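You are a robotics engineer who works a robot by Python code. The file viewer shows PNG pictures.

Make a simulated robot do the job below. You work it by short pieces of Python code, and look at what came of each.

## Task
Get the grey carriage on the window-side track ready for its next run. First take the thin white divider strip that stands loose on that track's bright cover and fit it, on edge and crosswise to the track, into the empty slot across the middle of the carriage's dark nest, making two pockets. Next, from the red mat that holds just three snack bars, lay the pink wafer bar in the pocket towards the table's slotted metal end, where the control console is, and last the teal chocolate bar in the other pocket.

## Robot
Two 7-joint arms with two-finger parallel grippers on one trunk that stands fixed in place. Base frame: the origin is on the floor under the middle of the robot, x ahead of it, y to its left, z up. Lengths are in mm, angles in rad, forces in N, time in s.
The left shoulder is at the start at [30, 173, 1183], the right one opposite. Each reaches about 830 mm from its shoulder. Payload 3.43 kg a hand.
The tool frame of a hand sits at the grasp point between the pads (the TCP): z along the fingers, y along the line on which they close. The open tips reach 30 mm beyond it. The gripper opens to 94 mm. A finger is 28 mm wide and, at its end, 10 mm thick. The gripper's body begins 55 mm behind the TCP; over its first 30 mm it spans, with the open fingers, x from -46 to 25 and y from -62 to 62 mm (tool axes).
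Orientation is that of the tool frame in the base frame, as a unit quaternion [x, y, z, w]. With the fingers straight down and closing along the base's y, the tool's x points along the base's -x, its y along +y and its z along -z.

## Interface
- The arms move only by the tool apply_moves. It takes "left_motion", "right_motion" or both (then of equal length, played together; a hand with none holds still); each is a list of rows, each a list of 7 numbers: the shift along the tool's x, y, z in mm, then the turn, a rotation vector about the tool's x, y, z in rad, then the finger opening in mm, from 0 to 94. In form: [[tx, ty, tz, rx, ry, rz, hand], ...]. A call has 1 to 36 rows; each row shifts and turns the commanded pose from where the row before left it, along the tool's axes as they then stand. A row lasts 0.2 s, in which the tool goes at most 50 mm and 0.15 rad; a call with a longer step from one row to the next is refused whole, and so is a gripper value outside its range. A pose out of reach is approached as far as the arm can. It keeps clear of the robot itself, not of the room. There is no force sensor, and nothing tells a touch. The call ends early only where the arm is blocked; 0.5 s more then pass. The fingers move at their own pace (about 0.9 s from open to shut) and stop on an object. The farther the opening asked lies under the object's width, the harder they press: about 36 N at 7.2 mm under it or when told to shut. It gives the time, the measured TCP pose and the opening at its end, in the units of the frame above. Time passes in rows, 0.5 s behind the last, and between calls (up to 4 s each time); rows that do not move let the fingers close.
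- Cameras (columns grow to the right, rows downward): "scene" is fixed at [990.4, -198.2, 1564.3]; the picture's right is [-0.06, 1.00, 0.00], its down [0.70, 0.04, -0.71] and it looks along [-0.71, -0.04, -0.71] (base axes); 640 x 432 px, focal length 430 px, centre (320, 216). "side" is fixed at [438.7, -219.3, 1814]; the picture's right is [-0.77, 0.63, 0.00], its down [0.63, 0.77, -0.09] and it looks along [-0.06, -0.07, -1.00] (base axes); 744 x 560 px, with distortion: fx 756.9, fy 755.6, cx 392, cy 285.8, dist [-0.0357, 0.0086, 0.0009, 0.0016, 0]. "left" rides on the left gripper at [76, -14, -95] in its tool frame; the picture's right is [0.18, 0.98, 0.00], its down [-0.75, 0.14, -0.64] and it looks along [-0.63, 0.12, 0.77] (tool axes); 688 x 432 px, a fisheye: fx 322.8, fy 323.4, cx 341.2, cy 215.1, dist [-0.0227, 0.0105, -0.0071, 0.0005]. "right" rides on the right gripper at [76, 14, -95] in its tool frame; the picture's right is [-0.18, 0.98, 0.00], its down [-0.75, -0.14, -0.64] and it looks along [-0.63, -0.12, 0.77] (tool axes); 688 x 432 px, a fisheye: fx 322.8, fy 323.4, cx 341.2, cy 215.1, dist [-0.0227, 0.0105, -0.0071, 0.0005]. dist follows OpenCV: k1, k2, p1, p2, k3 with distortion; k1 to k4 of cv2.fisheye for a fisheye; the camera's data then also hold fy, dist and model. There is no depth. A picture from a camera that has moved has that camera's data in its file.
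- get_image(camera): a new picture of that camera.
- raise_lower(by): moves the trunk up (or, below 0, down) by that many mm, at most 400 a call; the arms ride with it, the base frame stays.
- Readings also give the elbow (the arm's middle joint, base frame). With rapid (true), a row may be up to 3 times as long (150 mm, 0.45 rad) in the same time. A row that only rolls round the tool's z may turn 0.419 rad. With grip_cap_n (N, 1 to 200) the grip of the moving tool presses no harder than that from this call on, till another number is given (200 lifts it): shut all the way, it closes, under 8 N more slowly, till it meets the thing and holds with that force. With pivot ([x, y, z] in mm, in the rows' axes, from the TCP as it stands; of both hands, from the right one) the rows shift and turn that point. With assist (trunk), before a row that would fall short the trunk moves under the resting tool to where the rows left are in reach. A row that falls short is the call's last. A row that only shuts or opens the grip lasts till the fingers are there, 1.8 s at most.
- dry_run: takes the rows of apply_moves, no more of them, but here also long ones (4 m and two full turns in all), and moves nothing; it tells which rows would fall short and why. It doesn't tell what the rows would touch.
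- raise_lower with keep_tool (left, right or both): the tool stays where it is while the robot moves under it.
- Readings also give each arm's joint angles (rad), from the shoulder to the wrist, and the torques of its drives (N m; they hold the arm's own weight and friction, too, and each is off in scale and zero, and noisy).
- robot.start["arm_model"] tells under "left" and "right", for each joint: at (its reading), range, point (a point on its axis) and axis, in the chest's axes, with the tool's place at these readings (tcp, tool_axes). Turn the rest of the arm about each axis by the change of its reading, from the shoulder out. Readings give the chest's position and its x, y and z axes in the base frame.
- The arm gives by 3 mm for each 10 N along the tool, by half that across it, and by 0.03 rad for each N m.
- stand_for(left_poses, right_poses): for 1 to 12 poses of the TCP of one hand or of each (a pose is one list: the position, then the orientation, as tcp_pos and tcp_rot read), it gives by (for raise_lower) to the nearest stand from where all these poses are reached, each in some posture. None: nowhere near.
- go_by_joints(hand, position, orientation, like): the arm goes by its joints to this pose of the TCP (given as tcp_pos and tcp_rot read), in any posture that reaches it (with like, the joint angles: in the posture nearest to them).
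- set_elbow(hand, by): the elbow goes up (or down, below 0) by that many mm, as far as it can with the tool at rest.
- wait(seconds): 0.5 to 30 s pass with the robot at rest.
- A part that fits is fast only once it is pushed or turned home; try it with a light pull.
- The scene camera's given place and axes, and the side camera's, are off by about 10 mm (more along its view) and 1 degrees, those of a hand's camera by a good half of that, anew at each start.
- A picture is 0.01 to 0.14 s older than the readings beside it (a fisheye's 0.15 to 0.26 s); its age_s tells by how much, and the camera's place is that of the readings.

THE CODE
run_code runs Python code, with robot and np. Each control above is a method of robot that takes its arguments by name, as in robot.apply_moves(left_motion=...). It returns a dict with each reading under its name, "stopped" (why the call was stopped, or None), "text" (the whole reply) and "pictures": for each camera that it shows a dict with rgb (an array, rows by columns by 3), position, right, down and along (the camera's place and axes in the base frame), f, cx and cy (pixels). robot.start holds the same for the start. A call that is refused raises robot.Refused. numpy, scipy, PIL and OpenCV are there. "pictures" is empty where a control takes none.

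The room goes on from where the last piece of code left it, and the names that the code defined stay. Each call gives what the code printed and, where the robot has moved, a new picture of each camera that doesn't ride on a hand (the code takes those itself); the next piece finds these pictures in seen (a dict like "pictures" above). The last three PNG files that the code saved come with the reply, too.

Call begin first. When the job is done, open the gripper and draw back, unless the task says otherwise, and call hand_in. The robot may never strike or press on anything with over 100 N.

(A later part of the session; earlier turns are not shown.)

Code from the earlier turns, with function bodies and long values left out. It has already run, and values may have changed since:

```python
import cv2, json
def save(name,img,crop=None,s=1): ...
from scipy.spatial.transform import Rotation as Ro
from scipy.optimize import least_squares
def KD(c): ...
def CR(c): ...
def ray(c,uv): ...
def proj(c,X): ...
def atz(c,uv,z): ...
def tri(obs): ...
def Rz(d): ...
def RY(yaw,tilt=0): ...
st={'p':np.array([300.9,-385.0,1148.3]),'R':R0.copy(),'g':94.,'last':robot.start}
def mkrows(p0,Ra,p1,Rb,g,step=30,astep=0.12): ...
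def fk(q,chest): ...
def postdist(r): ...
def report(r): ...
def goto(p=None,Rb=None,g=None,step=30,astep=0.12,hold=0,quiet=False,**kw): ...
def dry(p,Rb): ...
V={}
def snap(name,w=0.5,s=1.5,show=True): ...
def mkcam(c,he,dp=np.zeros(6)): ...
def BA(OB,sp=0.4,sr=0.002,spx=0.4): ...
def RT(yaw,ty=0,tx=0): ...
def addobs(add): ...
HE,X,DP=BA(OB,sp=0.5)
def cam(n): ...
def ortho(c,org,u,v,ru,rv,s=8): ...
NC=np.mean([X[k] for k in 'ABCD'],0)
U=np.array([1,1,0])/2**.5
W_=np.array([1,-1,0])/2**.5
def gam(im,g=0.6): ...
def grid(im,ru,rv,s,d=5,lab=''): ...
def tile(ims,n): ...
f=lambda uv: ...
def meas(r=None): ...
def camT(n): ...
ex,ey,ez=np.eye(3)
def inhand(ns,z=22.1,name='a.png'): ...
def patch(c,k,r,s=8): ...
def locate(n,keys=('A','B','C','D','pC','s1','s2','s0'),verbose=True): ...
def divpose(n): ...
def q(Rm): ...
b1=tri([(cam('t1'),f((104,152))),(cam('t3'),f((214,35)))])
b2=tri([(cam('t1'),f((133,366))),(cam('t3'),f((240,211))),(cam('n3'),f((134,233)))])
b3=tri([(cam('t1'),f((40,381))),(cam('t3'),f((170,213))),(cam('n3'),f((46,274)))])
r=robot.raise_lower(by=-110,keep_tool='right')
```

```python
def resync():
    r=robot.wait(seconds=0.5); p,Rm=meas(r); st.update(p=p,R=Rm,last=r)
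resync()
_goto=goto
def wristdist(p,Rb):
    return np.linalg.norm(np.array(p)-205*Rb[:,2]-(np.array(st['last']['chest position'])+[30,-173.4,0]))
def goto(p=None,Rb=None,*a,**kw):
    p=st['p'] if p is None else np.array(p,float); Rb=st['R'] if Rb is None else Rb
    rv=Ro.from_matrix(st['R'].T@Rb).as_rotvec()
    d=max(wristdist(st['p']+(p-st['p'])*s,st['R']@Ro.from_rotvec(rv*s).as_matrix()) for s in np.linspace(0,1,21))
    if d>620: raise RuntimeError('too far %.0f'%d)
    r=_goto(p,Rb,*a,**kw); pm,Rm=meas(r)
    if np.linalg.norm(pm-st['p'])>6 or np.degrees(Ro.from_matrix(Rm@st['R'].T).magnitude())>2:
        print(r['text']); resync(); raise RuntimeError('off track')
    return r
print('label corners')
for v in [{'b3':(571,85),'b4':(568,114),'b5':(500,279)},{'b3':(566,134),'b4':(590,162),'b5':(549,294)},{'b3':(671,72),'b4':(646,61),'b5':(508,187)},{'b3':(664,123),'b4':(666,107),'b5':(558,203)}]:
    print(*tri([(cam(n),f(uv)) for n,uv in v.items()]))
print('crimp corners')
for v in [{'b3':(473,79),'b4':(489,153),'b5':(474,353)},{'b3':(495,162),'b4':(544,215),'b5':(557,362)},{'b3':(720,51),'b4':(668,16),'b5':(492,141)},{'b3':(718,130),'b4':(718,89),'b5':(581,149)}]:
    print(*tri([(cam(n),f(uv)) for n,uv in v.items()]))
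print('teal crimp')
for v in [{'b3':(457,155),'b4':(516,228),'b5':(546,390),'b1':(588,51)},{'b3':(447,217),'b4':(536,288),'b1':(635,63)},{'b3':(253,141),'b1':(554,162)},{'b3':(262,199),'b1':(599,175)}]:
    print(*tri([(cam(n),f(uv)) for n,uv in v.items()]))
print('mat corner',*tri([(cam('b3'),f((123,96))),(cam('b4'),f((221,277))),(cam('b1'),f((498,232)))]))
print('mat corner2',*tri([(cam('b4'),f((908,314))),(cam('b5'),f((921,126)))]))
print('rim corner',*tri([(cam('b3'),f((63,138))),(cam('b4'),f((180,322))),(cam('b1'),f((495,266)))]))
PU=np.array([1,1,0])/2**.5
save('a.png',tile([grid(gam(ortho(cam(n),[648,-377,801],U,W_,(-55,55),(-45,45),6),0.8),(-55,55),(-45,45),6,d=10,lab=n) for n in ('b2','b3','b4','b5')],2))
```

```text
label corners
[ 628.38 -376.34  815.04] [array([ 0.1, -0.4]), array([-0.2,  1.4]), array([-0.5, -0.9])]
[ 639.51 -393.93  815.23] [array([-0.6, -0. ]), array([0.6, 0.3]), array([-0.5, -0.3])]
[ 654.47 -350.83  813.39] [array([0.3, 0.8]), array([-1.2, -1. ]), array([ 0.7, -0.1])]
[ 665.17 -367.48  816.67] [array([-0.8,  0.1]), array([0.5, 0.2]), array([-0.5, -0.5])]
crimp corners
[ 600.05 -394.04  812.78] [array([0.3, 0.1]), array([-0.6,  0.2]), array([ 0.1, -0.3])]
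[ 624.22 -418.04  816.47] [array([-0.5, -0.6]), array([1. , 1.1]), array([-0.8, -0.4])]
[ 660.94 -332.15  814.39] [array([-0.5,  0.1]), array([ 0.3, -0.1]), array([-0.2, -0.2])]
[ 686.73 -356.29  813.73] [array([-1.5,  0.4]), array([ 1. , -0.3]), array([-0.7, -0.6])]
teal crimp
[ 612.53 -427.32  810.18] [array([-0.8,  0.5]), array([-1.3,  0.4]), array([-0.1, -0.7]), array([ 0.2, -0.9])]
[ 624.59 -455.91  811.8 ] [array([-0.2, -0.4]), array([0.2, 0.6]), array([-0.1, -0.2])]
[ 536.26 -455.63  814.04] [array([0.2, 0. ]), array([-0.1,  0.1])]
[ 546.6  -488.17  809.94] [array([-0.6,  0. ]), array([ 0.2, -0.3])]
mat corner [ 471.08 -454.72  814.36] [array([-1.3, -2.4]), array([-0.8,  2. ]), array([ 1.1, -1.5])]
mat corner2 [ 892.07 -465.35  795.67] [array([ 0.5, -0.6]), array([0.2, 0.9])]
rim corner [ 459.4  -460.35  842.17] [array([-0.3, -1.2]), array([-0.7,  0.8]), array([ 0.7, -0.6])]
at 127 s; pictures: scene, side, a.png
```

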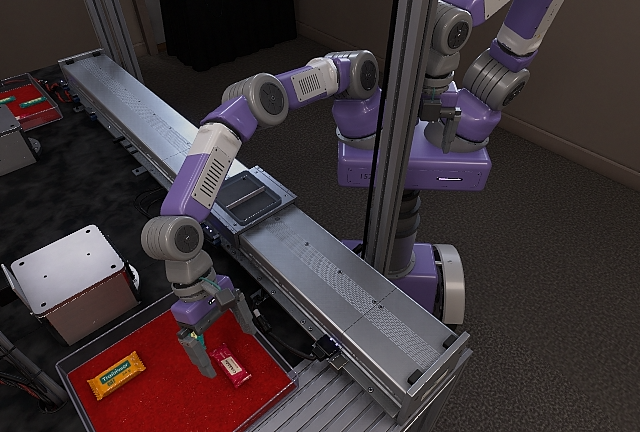

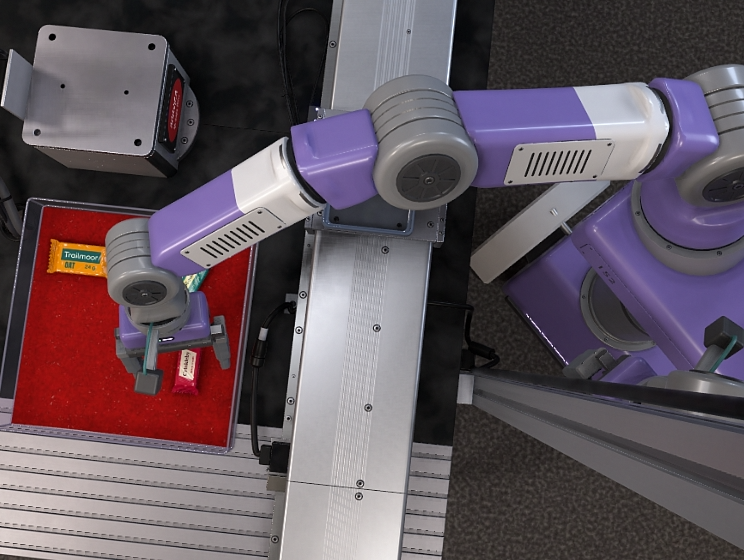

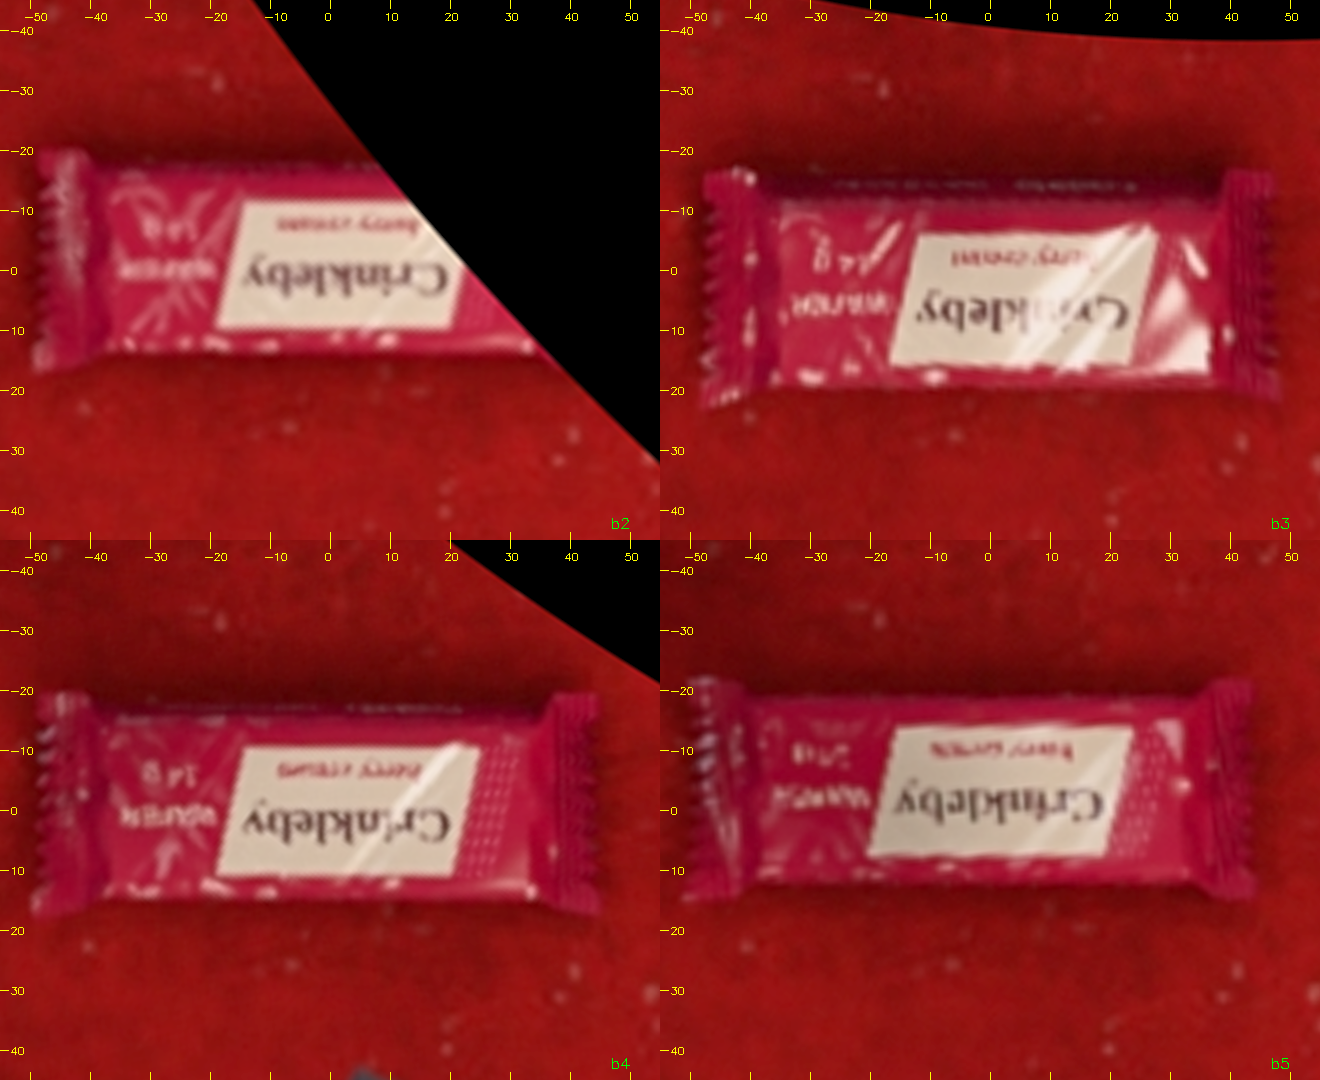

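```python
goto([640,-385,890],RT(-135,30)); snap('b6',show=False)
goto([605,-420,880],RT(-135,30)); snap('b7',show=False)
def hp(c,org,ru,rv,s=3):
    im=ortho(c,org,U,W_,ru,rv,s).astype(np.float32); g=im[...,1]+im[...,2]+0.5*im[...,0]
    red=((im[...,0]>2.0*im[...,1])&(im[...,0]>2.0*im[...,2])&(im[...,0]>50)).astype(np.float32)
    return cv2.GaussianBlur(g,(0,0),1)-cv2.GaussianBlur(g,(0,0),6),red
org=np.array([648,-377,803.]);ru=(-150,100);rv=(-50,150);s=3
names=['b1','b2','b3','b4','b5','b6','b7']
H={n:hp(cam(n),org,ru,rv) for n in names}
ref='b4'; tracks=[]
cs=cv2.goodFeaturesToTrack(H[ref][0],400,0.005,18,mask=(cv2.erode((cv2.blur(H[ref][1],(45,45))>0.97).astype(np.uint8),np.ones((3,3)))))
for x,y in cs.reshape(-1,2).astype(int):
    u,v=ru[0]+x/s,rv[0]+y/s
    if abs(u)<60 and abs(v)<30: continue
    if min(x,y)<35 or x>H[ref][0].shape[1]-35 or y>H[ref][0].shape[0]-35: continue
    T=H[ref][0][y-18:y+19,x-18:x+19]; tr={ref:proj(cam(ref),org+u*U+v*W_)}
    for n in names:
        if n==ref or H[n][1][y-25:y+25,x-25:x+25].mean()<0.95: continue
        m=cv2.matchTemplate(H[n][0][y-33:y+34,x-33:x+34],T,cv2.TM_CCOEFF_NORMED);_,mx,_,(a,b)=cv2.minMaxLoc(m)
        if mx<0.6 or min(a,b)<1 or max(a,b)>29: continue
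        fa=a+0.5*(m[b,a-1]-m[b,a+1])/(m[b,a-1]-2*m[b,a]+m[b,a+1]); fb=b+0.5*(m[b-1,a]-m[b+1,a])/(m[b-1,a]-2*m[b,a]+m[b+1,a])
        tr[n]=proj(cam(n),org+(u+(fa-15)/s)*U+(v+(fb-15)/s)*W_)
    if len(tr)>=3: tracks.append(tr)
print(len(tracks),{n:sum(n in t for t in tracks) for n in names})
def fres(x):
    z=x[0];dp=x[1:].reshape(-1,6);cs={n:mkcam(V[n],HE,dp[i]) for i,n in enumerate(names)}
    Pn=np.full((len(tracks),len(names),2),np.nan)
    for i,n in enumerate(names):
        idx=[j for j,t in enumerate(tracks) if n in t]
        if idx: Pn[idx,i]=atz(cs[n],np.array([tracks[j][n] for j in idx]),z)[:,:2]
    r=Pn-np.nanmean(Pn,1,keepdims=True); r=r[~np.isnan(r)]*(190/(993-z))
    return np.r_[r/0.25,(dp[:,:3]/0.7).ravel(),(dp[:,3:]/0.002).ravel()]
sol=least_squares(fres,np.r_[803,np.zeros(6*len(names))],x_scale='jac',loss='soft_l1')
print('mat z',sol.x[0],np.sqrt(np.linalg.inv(sol.jac.T@sol.jac)[0,0]),np.std(sol.fun))
for i,n in enumerate(names): DP[n]=sol.x[1+6*i:7+6*i]; print(n,DP[n][:3],np.degrees(DP[n][3:]))
MZ=sol.x[0]
for v in [{'b3':(571,85),'b4':(568,114),'b5':(500,279)},{'b3':(566,134),'b4':(590,162),'b5':(549,294)},{'b3':(671,72),'b4':(646,61),'b5':(508,187)},{'b3':(664,123),'b4':(666,107),'b5':(558,203)}]:
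    print(*tri([(cam(n),f(uv)) for n,uv in v.items()]))
save('a.png',tile([grid(gam(ortho(cam(n),[643,-375,815],U,W_,(-55,55),(-30,30),6),0.8),(-55,55),(-30,30),6,d=10,lab=n) for n in ('b3','b4','b5','b6')],2))
TU=Rz(21)@ex;TW=np.array([TU[1],-TU[0],0])
save('b.png',tile([grid(gam(ortho(cam(n),[580,-457,812],TU,TW,(-55,55),(-30,30),6),0.8),(-55,55),(-30,30),6,d=10,lab=n) for n in ('b1','b2','b3','b7')],2))
```

```text
t 128.5 tcp [ 640.5 -384.5  889.1] err [ 0.5  0.5 -0.9] rerr(deg) [ 0.23  0.13 -0.14] open 93.7 stop None
   q [0.534, 1.098, 0.218, 0.679, -0.002, 1.063, 1.833] elbow [293.8, -350.2, 1130.3] chest 1072.2 post [245. 255. 386.] tq [-6.78, -16.05, 2.26, -3.71, 0.42, -0.2, 0.09]
b6 cam in tool [ 76.48  14.89 -94.08] tcp [ 640.5 -384.5  889.4]
t 129.7 tcp [ 605.  -420.2  879.9] err [ 0.  -0.2 -0.1] rerr(deg) [ 0.17 -0.01 -0.18] open 93.7 stop None
   q [0.639, 1.014, 0.234, 0.843, 0.021, 1.002, 1.744] elbow [270.2, -378.2, 1145.2] chest 1072.2 post [272. 290. 389.] tq [-6.57, -15.49, 2.95, -3.76, 0.47, -0.06, 0.1]
b7 cam in tool [ 77.49  14.19 -94.95] tcp [ 605.2 -420.   879.9]
51 {'b1': 20, 'b2': 32, 'b3': 36, 'b4': 51, 'b5': 30, 'b6': 30, 'b7': 17}
mat z 805.0646310299886 1.1043163679902055 0.2994222486905643
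b1 [ 0.58 -0.46  0.03] [-0.04 -0.05 -0.01]
b2 [ 0.35  0.68 -0.01] [-0.02  0.01  0.07]
b3 [-0.07  0.01 -0.25] [ 0.01 -0.11  0.07]
b4 [-0.04  0.17  1.44] [-0.01 -0.09  0.08]
b5 [-0.32 -0.02 -0.3 ] [ 0.    0.01 -0.04]
b6 [-0.25 -0.47 -0.27] [-0.    0.02 -0.05]
b7 [-0.13  0.12  0.05] [ 0.05 -0.04 -0.17]
[ 628.27 -376.24  815.5 ] [array([ 0.1, -0. ]), array([-0.7,  1.1]), array([-0.3, -1.1])]
[ 639.4  -393.78  815.79] [array([-0.6,  0.4]), array([ 0. , -0.1]), array([-0.2, -0.5])]
[ 654.35 -350.75  813.85] [array([0.5, 1.2]), array([-2., -1.]), array([ 0.8, -0.6])]
[ 665.03 -367.36  817.19] [array([-0.6,  0.6]), array([-0.4, -0. ]), array([-0.2, -1. ])]
at 130 s; pictures: scene, side, a.png, b.png
```

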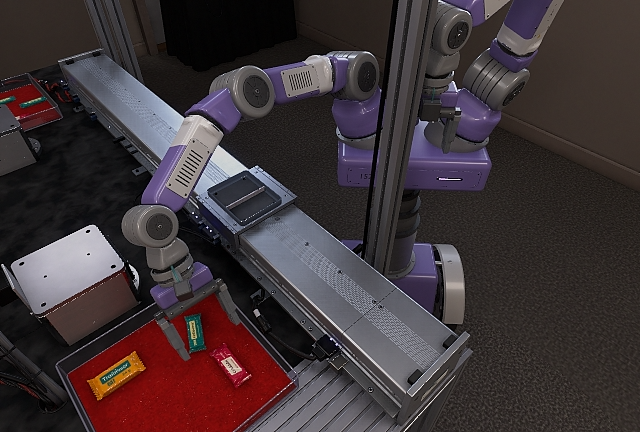

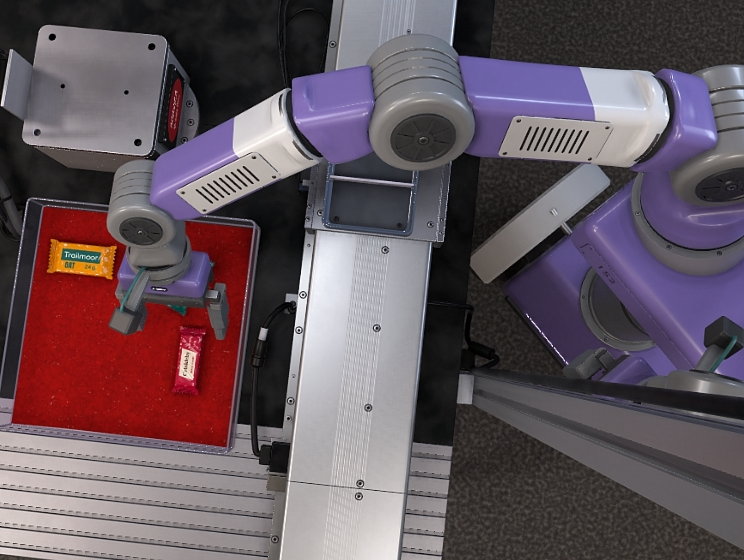

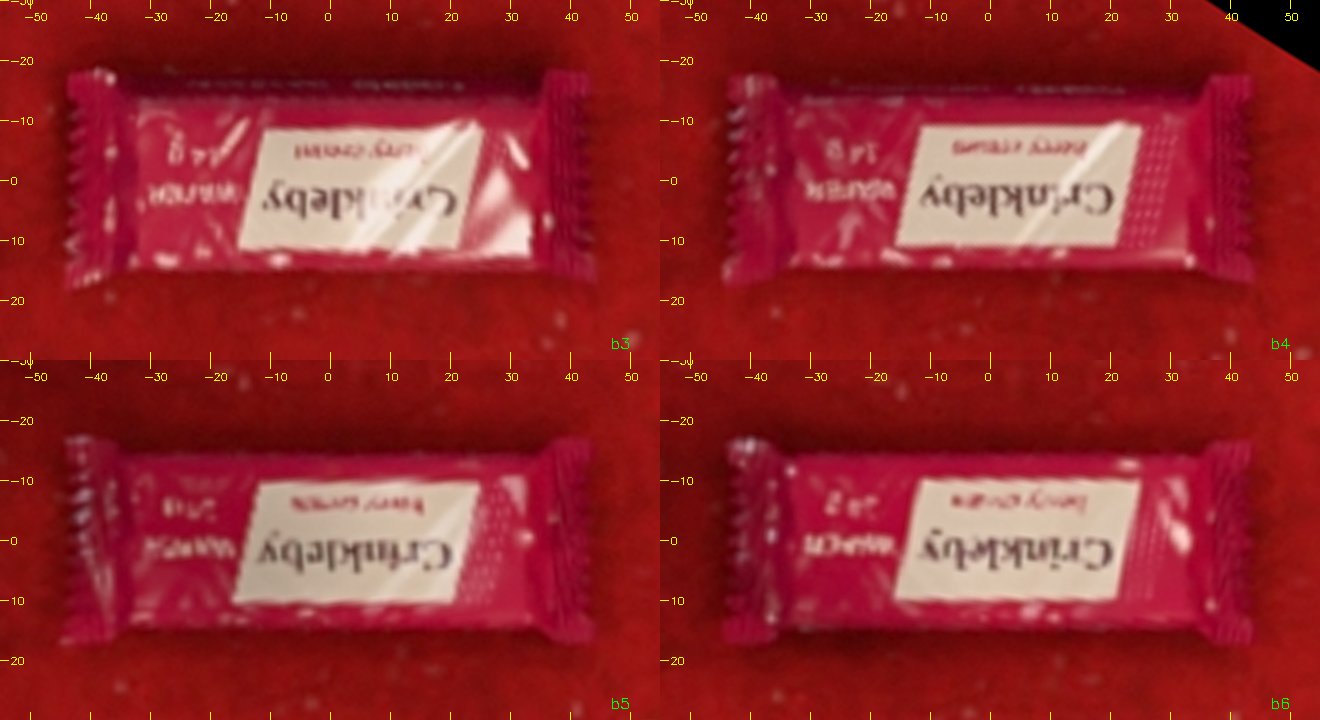

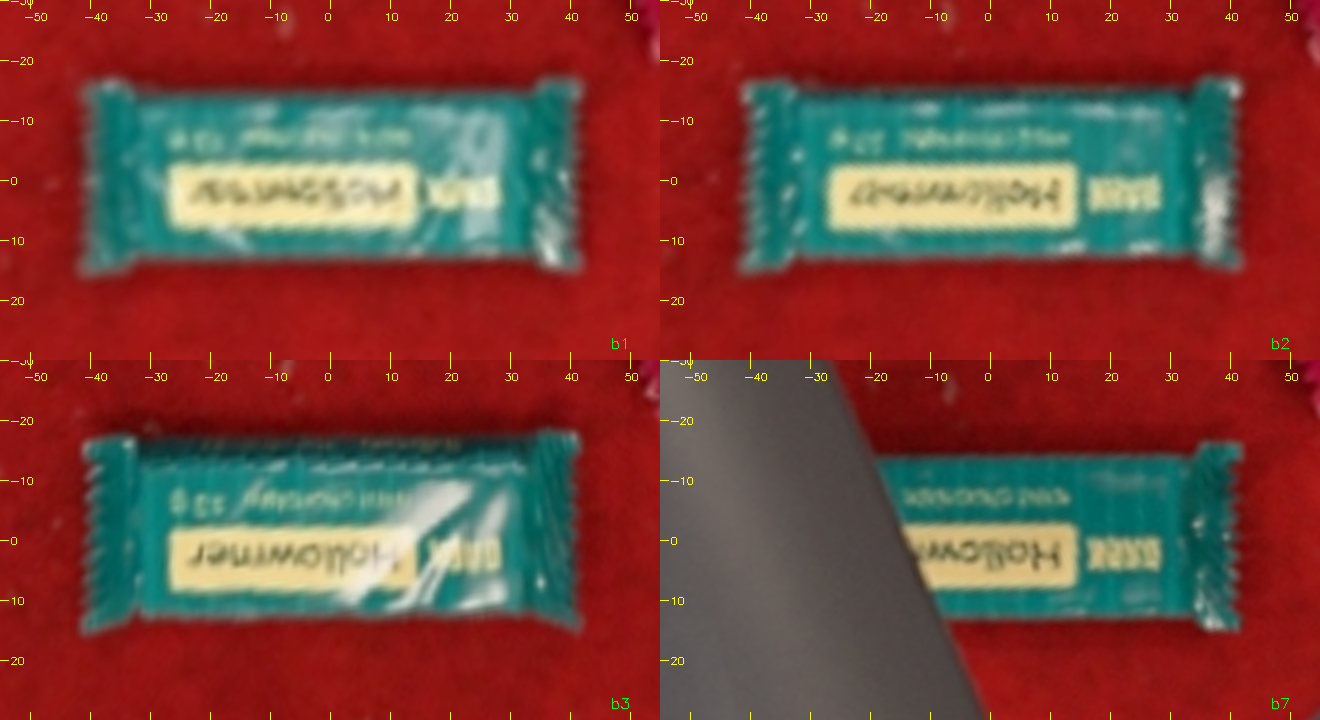

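```python
save('a.png',grid(gam(ortho(camT('g20'),[13.5,0,0],ey,ez,(-35,35),(-15,38),14),0.6),(-35,35),(-15,38),14,d=2))
PK=np.array([643,-375,805.]); Rp=RT(-135,25)
def tcp_for(centre,Rg,clear,pitch):
    a=np.radians(pitch); lean=Rg[:,2].copy(); lean[2]=0; lean/=np.linalg.norm(lean)
    return np.array(centre)-lean*(25*np.sin(a)-5*np.cos(a))+[0,0,clear+30*np.cos(a)+14*np.sin(a)]
G=tcp_for(PK,Rp,2.0,25); print(G,wristdist(G,Rp))
goto(G+[0,0,40],Rp,g=46)
goto(G+[0,0,16],step=8); snap('c1')
save('b.png',grid(gam(ortho(cam('c1'),[643,-375,816],U,W_,(-55,55),(-40,40),9),0.8),(-55,55),(-40,40),9,d=5))
c=cam('c1');print(c['Rt'].T@(np.array([643,-375,811])-c['pt']))
```

```text
[ 638.73 -379.27  840.11] 610.6977614401923
t 131.2 tcp [ 638.  -379.5  879.2] err [-0.73 -0.23 -0.91] rerr(deg) [-0.04  0.25 -0.19] open 46.2 stop None
   q [0.478, 1.112, 0.148, 0.668, -0.042, 1.079, 1.888] elbow [300.7, -339.7, 1128.0] chest 1072.2 post [233. 241. 380.] tq [-6.23, -16.24, 2.42, -3.59, 0.47, -0.25, 0.04]
t 132.2 tcp [ 639.  -379.3  854.9] err [ 0.27 -0.03 -1.21] rerr(deg) [ 0.    0.15 -0.2 ] open 46.2 stop None
   q [0.49, 1.154, 0.147, 0.661, -0.038, 1.044, 1.871] elbow [306.8, -339.0, 1113.3] chest 1072.2 post [232. 241. 380.] tq [-6.35, -16.4, 2.0, -3.83, 0.43, -0.25, 0.07]
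c1 cam in tool [ 76.8   14.25 -94.8 ] tcp [ 638.9 -379.4  855.1]
[-13.12  -0.15  42.53]
at 133 s; pictures: scene, side, a.png, c1.png, b.png
```

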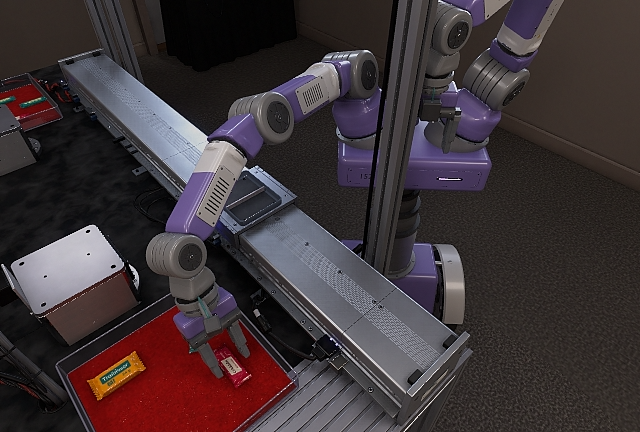

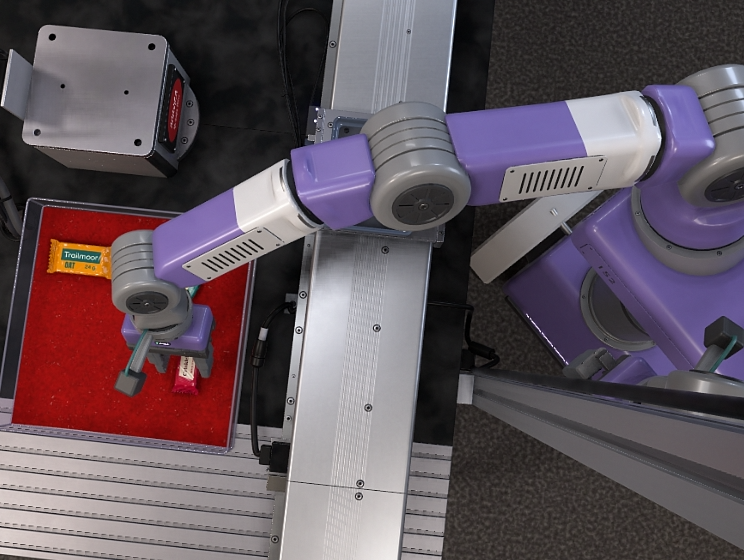

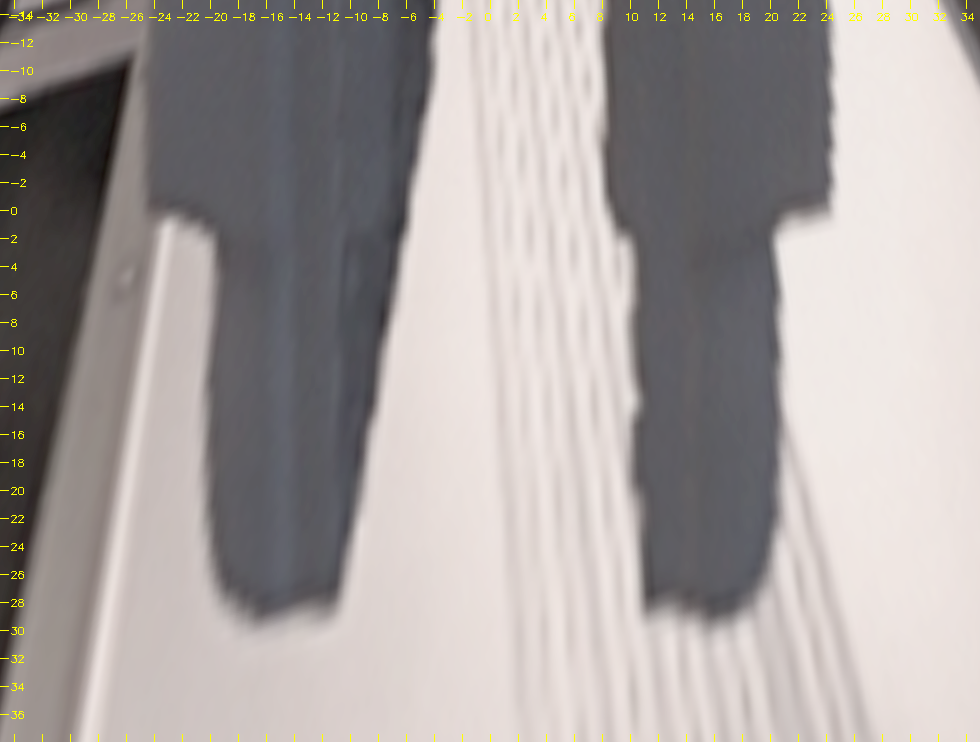

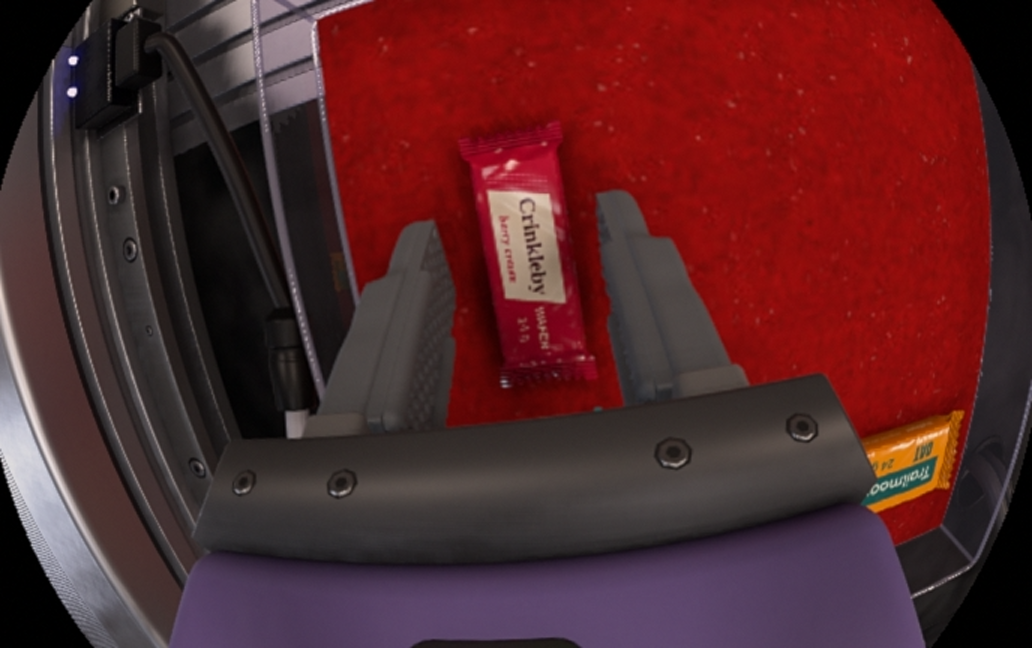

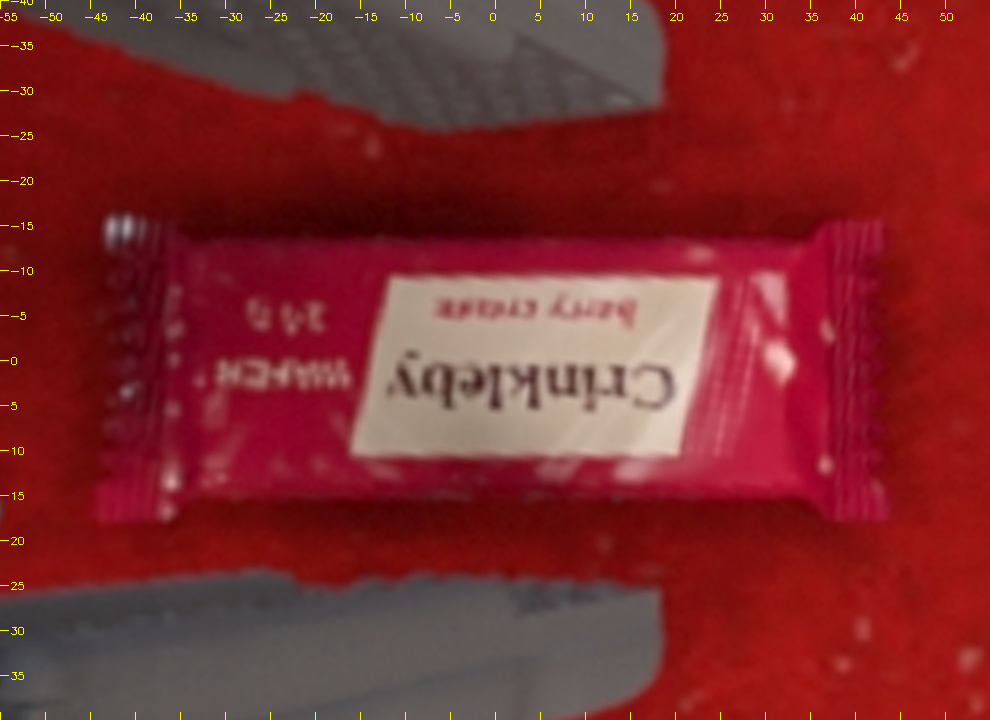

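```python
goto(G+0.4*W_+[0,0,6],step=5,quiet=True)
goto(G+0.4*W_+[0,0,0.3],step=3); snap('c2',show=False)
goto(g=0,hold=6,grip_cap_n=8); snap('c3')
```

```text
t 134.2 tcp [ 638.7 -379.1  839.2] err [-0.32  0.45 -1.21] rerr(deg) [ 0.    0.15 -0.2 ] open 46.2 stop None
   q [0.497, 1.185, 0.145, 0.646, -0.035, 1.03, 1.859] elbow [306.0, -338.0, 1106.2] chest 1072.2 post [232. 240. 380.] tq [-6.27, -15.8, 1.91, -4.15, 0.4, -0.24, 0.04]
c2 cam in tool [ 77.29  14.32 -94.69] tcp [ 638.7 -379.2  839.3]
t 137.7 tcp [ 638.7 -379.2  839.3] err [-0.32  0.35 -1.11] rerr(deg) [ 0.    0.15 -0.2 ] open 28.6 stop None
   q [0.497, 1.185, 0.145, 0.646, -0.035, 1.03, 1.859] elbow [306.0, -338.0, 1106.2] chest 1072.2 post [232. 240. 380.] tq [-6.56, -15.88, 2.18, -3.72, 0.43, -0.12, 0.05]
c3 cam in tool [ 77.29  14.32 -94.69] tcp [ 638.7 -379.2  839.3]
at 138 s; pictures: scene, side, c3.png
```

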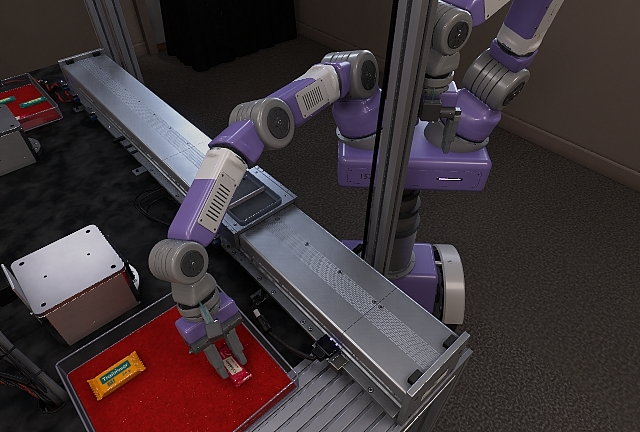

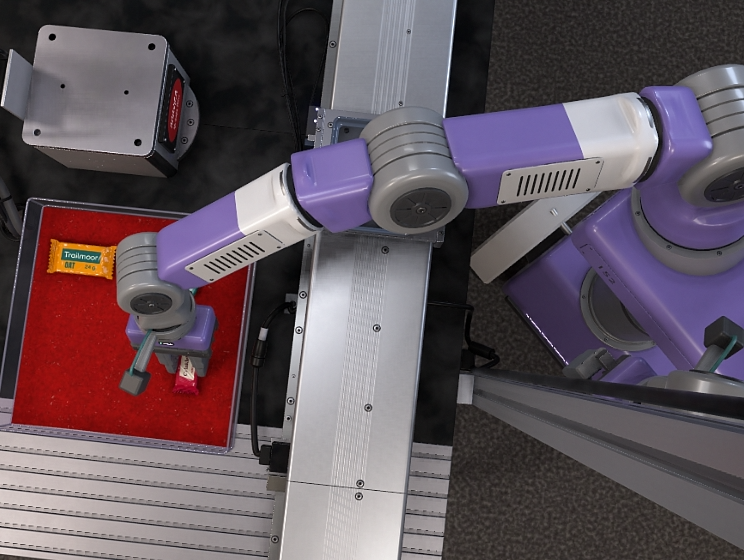

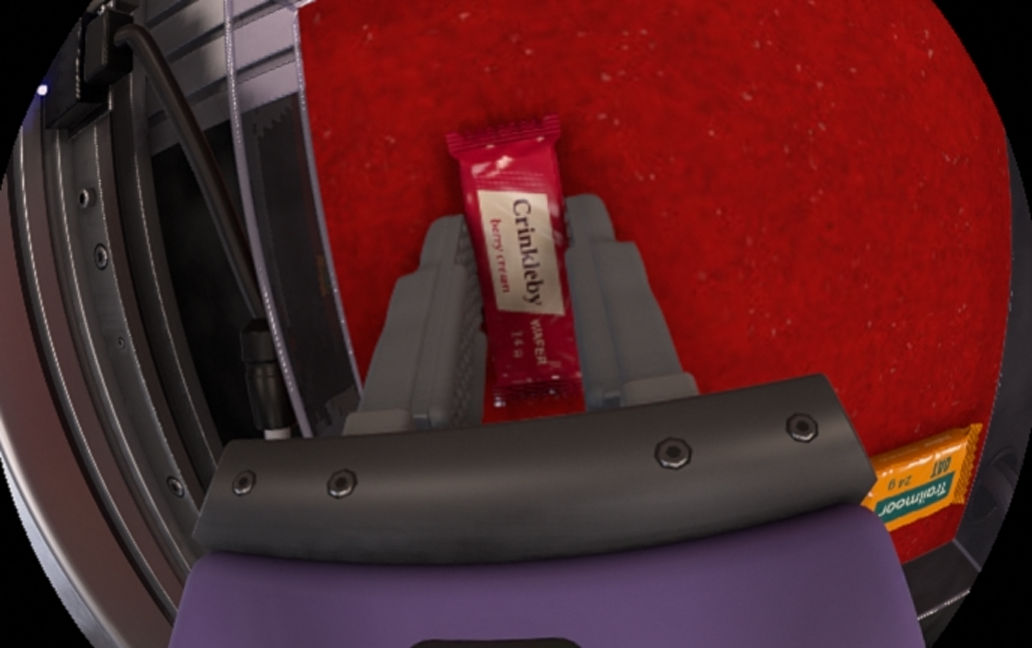

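```python
goto(st['p']+[0,0,20],step=5); snap('c4',show=False)
goto(st['p']+[-10,0,50],step=15); snap('c5')
cg=cam('c3')
def held(ns,cg,ctr,u,w,name='a.png'):
    o=cg['Rt'].T@(np.array(ctr)-cg['pt']);uu=cg['Rt'].T@u;ww=cg['Rt'].T@w
    save(name,tile([grid(gam(ortho(camT(n),o,uu,ww,(-55,55),(-25,25),6),0.8),(-55,55),(-25,25),6,d=10,lab=n) for n in ns],2))
held(['c2','c3','c4','c5'],cg,[643,-375,816],U,W_)
```

```text
t 139.3 tcp [ 638.1 -378.6  860. ] err [-0.92  0.95 -0.41] rerr(deg) [-0.1   0.1  -0.22] open 28.6 stop None
   q [0.487, 1.143, 0.141, 0.663, -0.033, 1.049, 1.871] elbow [306.4, -336.9, 1118.8] chest 1072.2 post [233. 241. 381.] tq [-6.72, -15.72, 1.78, -3.77, 0.42, -0.05, 0.14]
c4 cam in tool [ 75.27  15.52 -95.52] tcp [ 638.1 -378.4  859.5]
t 141.1 tcp [ 628.1 -379.2  909. ] err [-0.92  0.35 -1.41] rerr(deg) [ 0.    0.15 -0.2 ] open 28.6 stop None
   q [0.473, 1.012, 0.134, 0.773, -0.024, 1.07, 1.897] elbow [293.5, -341.6, 1160.4] chest 1072.2 post [240. 248. 374.] tq [-6.58, -15.67, 2.13, -3.96, 0.4, -0.09, 0.12]
c5 cam in tool [ 78.25  14.1  -94.24] tcp [ 628.3 -379.2  908.8]
at 142 s; pictures: scene, side, c5.png, a.png
```

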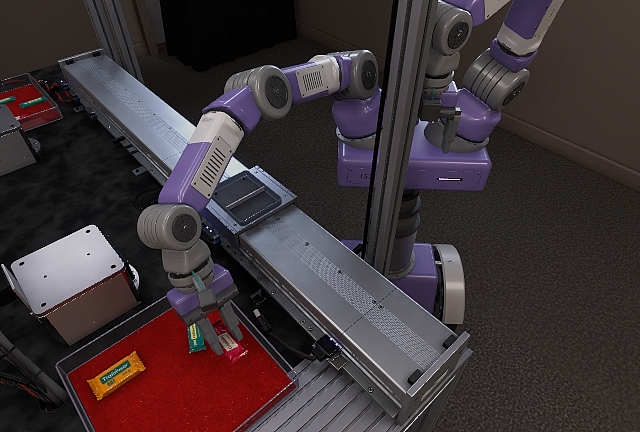

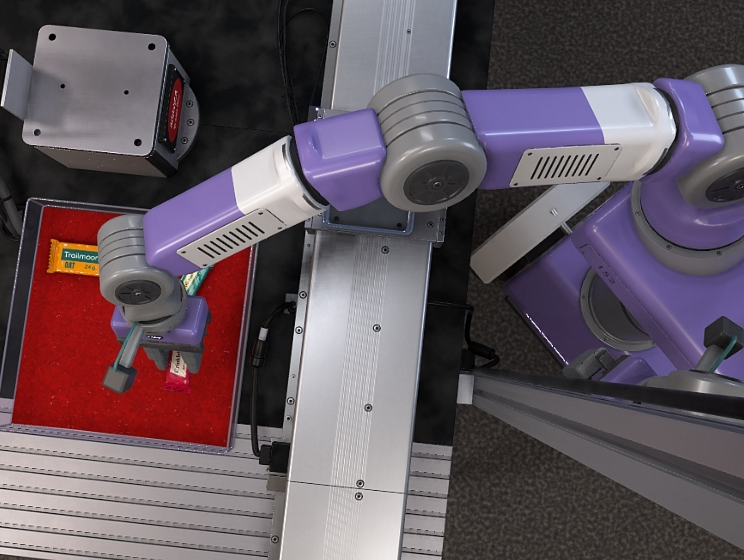

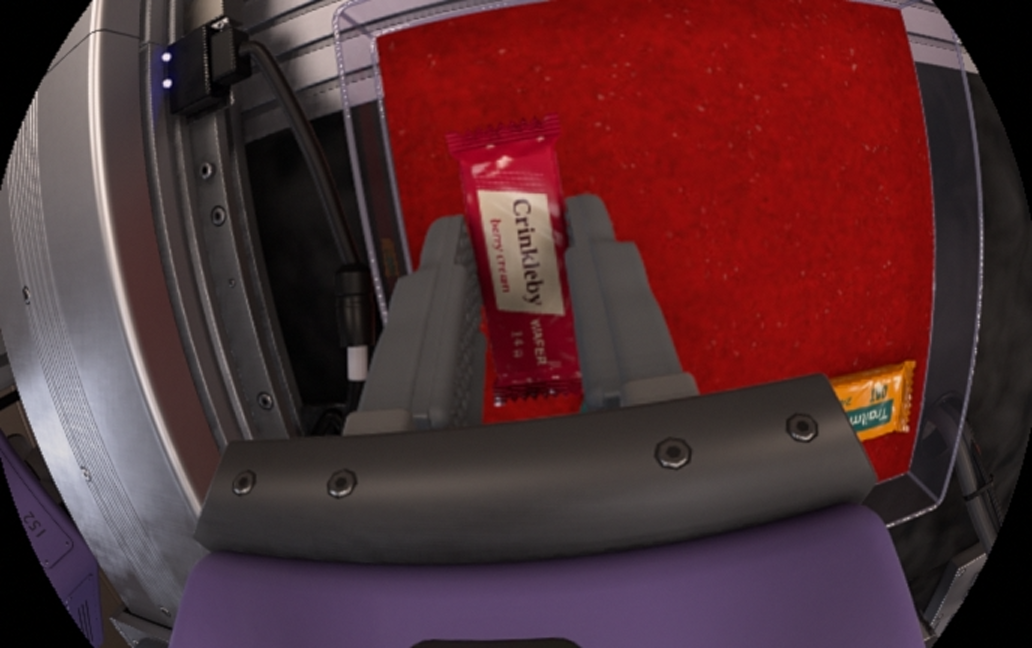

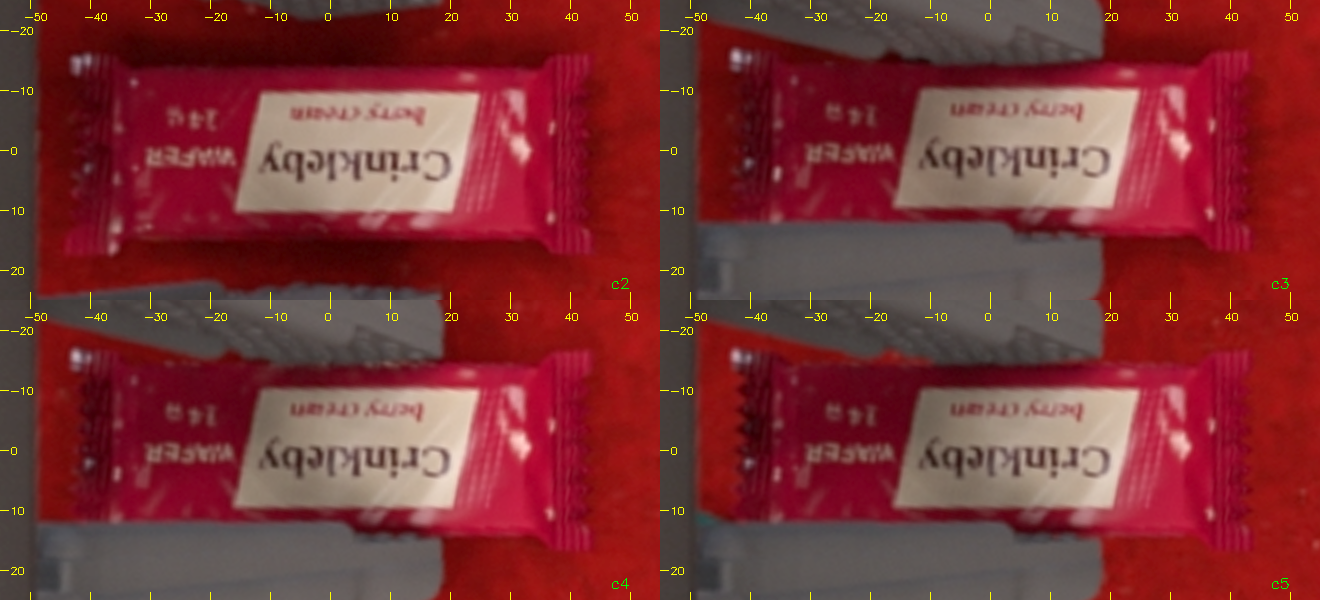

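```python
BB=cg['Rt'].T@(np.array([642.8,-375.2,805.])-cg['pt']); BB[1]=0; print(BB)
Rn=RT(-45,25)
PP=np.array([NC[0],NC[1],922.9])+36.4*U
Tn=PP-Rn@BB; print(PP,Tn)
goto([590,-395,1005],step=25)
goto([480,-385,1015],RT(-100,25),step=25)
goto(Tn+[0,0,55],Rn,step=25)
goto(Tn+[0,0,24],step=10); snap('e1')
def barpose(n,BB,keys=('A','B','C','D','pC','pB','s1','s2','s0')):
    c=locate(n,keys); w=c['pt']+c['Rt']@BB; y=c['Rt'][:,1]
    print('bar bottom centre u,w,z',np.array([(w-NC)@U,(w-NC)@W_,w[2]]),'yaw of closing axis',round(np.degrees(np.arctan2(y[1],y[0])),2),'tcp u',round((c['pt']-NC)@U,2)); return c
c=barpose('e1',BB)
```

```text
[-9.25  0.   33.52]
[ 339.87 -367.49  922.9 ] [ 343.96 -371.58  957.19]
t 143.0 tcp [ 589.  -394.7 1003.2] err [-1.   0.3 -1.8] rerr(deg) [-0.1   0.1  -0.22] open 28.6 stop None
   q [0.483, 0.759, 0.127, 0.937, -0.002, 1.157, 1.902] elbow [249.9, -350.3, 1228.8] chest 1072.2 post [264. 269. 361.] tq [-5.56, -14.05, 2.39, -4.23, 0.44, -0.1, 0.04]
t 144.6 tcp [ 479.5 -385.2 1014. ] err [-0.5 -0.2 -1. ] rerr(deg) [-0.08 -0.12  0.08] open 28.6 stop None
   q [0.674, 0.552, 0.288, 1.267, -0.047, 1.307, 1.312] elbow [190.1, -370.1, 1268.8] chest 1069.6 post [306. 308. 297.] tq [-5.01, -12.84, 3.23, -3.8, 0.4, 0.23, 0.04]
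t 146.9 tcp [ 342.7 -371.1 1010.7] err [-1.26  0.48 -1.49] rerr(deg) [0.02 0.24 0.1 ] open 28.6 stop None
   q [0.775, 0.349, 0.367, 1.649, -0.274, 1.447, 0.501] elbow [139.0, -356.7, 1311.8] chest 1069.6 post [327. 303. 264.] tq [-3.92, -10.82, 2.62, -3.46, 0.1, 0.59, 0.1]
t 148.1 tcp [ 345.2 -370.3  980.5] err [ 1.24  1.28 -0.69] rerr(deg) [-0.05  0.39  0.13] open 28.6 stop None
   q [0.815, 0.401, 0.396, 1.681, -0.311, 1.375, 0.52] elbow [146.7, -372.2, 1300.6] chest 1069.5 post [327. 307. 265.] tq [-3.83, -11.4, 2.72, -2.85, 0.27, 0.42, 0.07]
e1 cam in tool [ 74.79  13.45 -93.73] tcp [ 345.1 -370.3  980.6]
dp [-1.07 -1.04 -0.34] [ 0.   -0.09 -0.13] rms 0.22269179499472544 {'A': 0.15, 'B': 0.86, 'C': 0.89, 'D': 0.91, 'pC': 0.9, 'pB': 0.9, 's1': 0.93, 's2': 0.94, 's0': 0.94}
bar bottom centre u,w,z [ 36.47  -0.23 945.98] yaw of closing axis 45.0 tcp u 36.61
at 149 s; pictures: scene, side, e1.png
```

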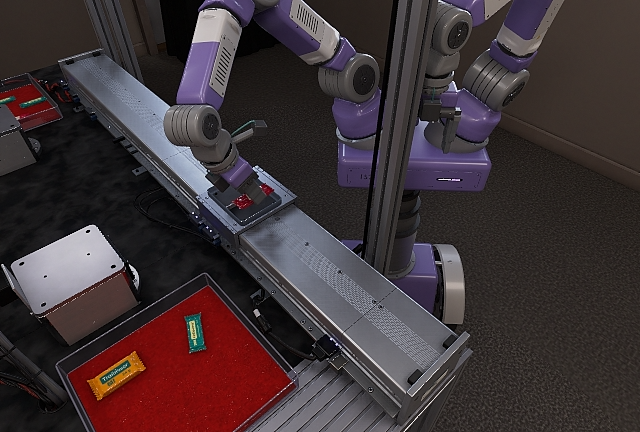

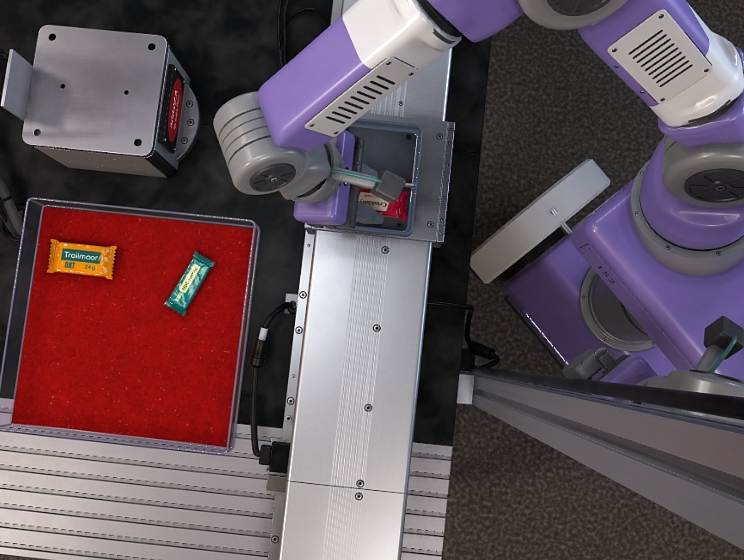

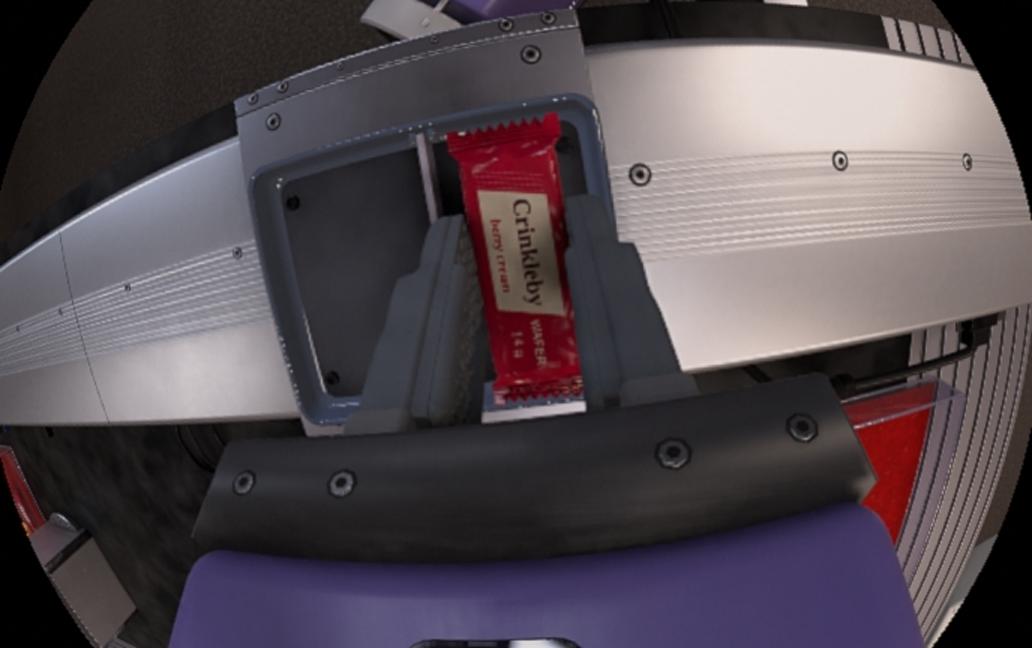

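```python
keys=('C','D','pC','pB','s1','s2','s0')
goto(st['p']+[0,0,-12],step=4); snap('e2',show=False); c=barpose('e2',BB,keys)
def err(c,BB,PP): return PP-(c['pt']+c['Rt']@BB)
e=err(c,BB,PP); goto(st['p']+[e[0]*.7,e[1]*.7,e[2]+3],step=3); snap('e3'); c=barpose('e3',BB,keys)
held(['c5','e3'],cg,[643,-375,816],U,W_)
```

```text
t 149.6 tcp [ 343.6 -373.   969.8] err [-0.36 -1.42  0.61] rerr(deg) [-0.05  0.39  0.13] open 28.6 stop None
   q [0.817, 0.419, 0.389, 1.693, -0.319, 1.346, 0.52] elbow [147.6, -370.6, 1294.9] chest 1069.5 post [326. 308. 265.] tq [-3.46, -11.39, 2.85, -2.91, 0.2, 0.5, 0.07]
e2 cam in tool [ 75.03  16.63 -93.08] tcp [ 343.6 -373.   969.7]
dp [ 0.37  1.43 -1.15] [ 0.04 -0.09 -0.16] rms 0.14693478295338544 {'C': 0.88, 'D': 0.89, 'pC': 0.87, 'pB': 0.9, 's1': 0.93, 's2': 0.94, 's0': 0.93}
bar bottom centre u,w,z [ 36.29  -0.12 934.28] yaw of closing axis 44.98 tcp u 36.41
t 150.9 tcp [ 343.5 -371.1  958.6] err [-0.58  0.49 -2.21] rerr(deg) [-0.05  0.39  0.13] open 28.6 stop None
   q [0.817, 0.433, 0.382, 1.698, -0.325, 1.326, 0.522] elbow [151.7, -373.2, 1290.8] chest 1069.5 post [326. 309. 265.] tq [-3.87, -11.38, 2.79, -2.7, 0.18, 0.4, 0.09]
e3 cam in tool [ 75.43  13.71 -96.74] tcp [ 343.5 -371.1  958.8]
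dp [ 0.53 -0.25  1.51] [ 0.01 -0.04 -0.15] rms 0.1356861745602914 {'C': 0.83, 'D': 0.88, 'pC': 0.85, 'pB': 0.87, 's1': 0.91, 's2': 0.94, 's0': 0.91}
bar bottom centre u,w,z [ 36.45  -0.25 926.04] yaw of closing axis 44.99 tcp u 36.61
at 151 s; pictures: scene, side, e3.png, a.png
```

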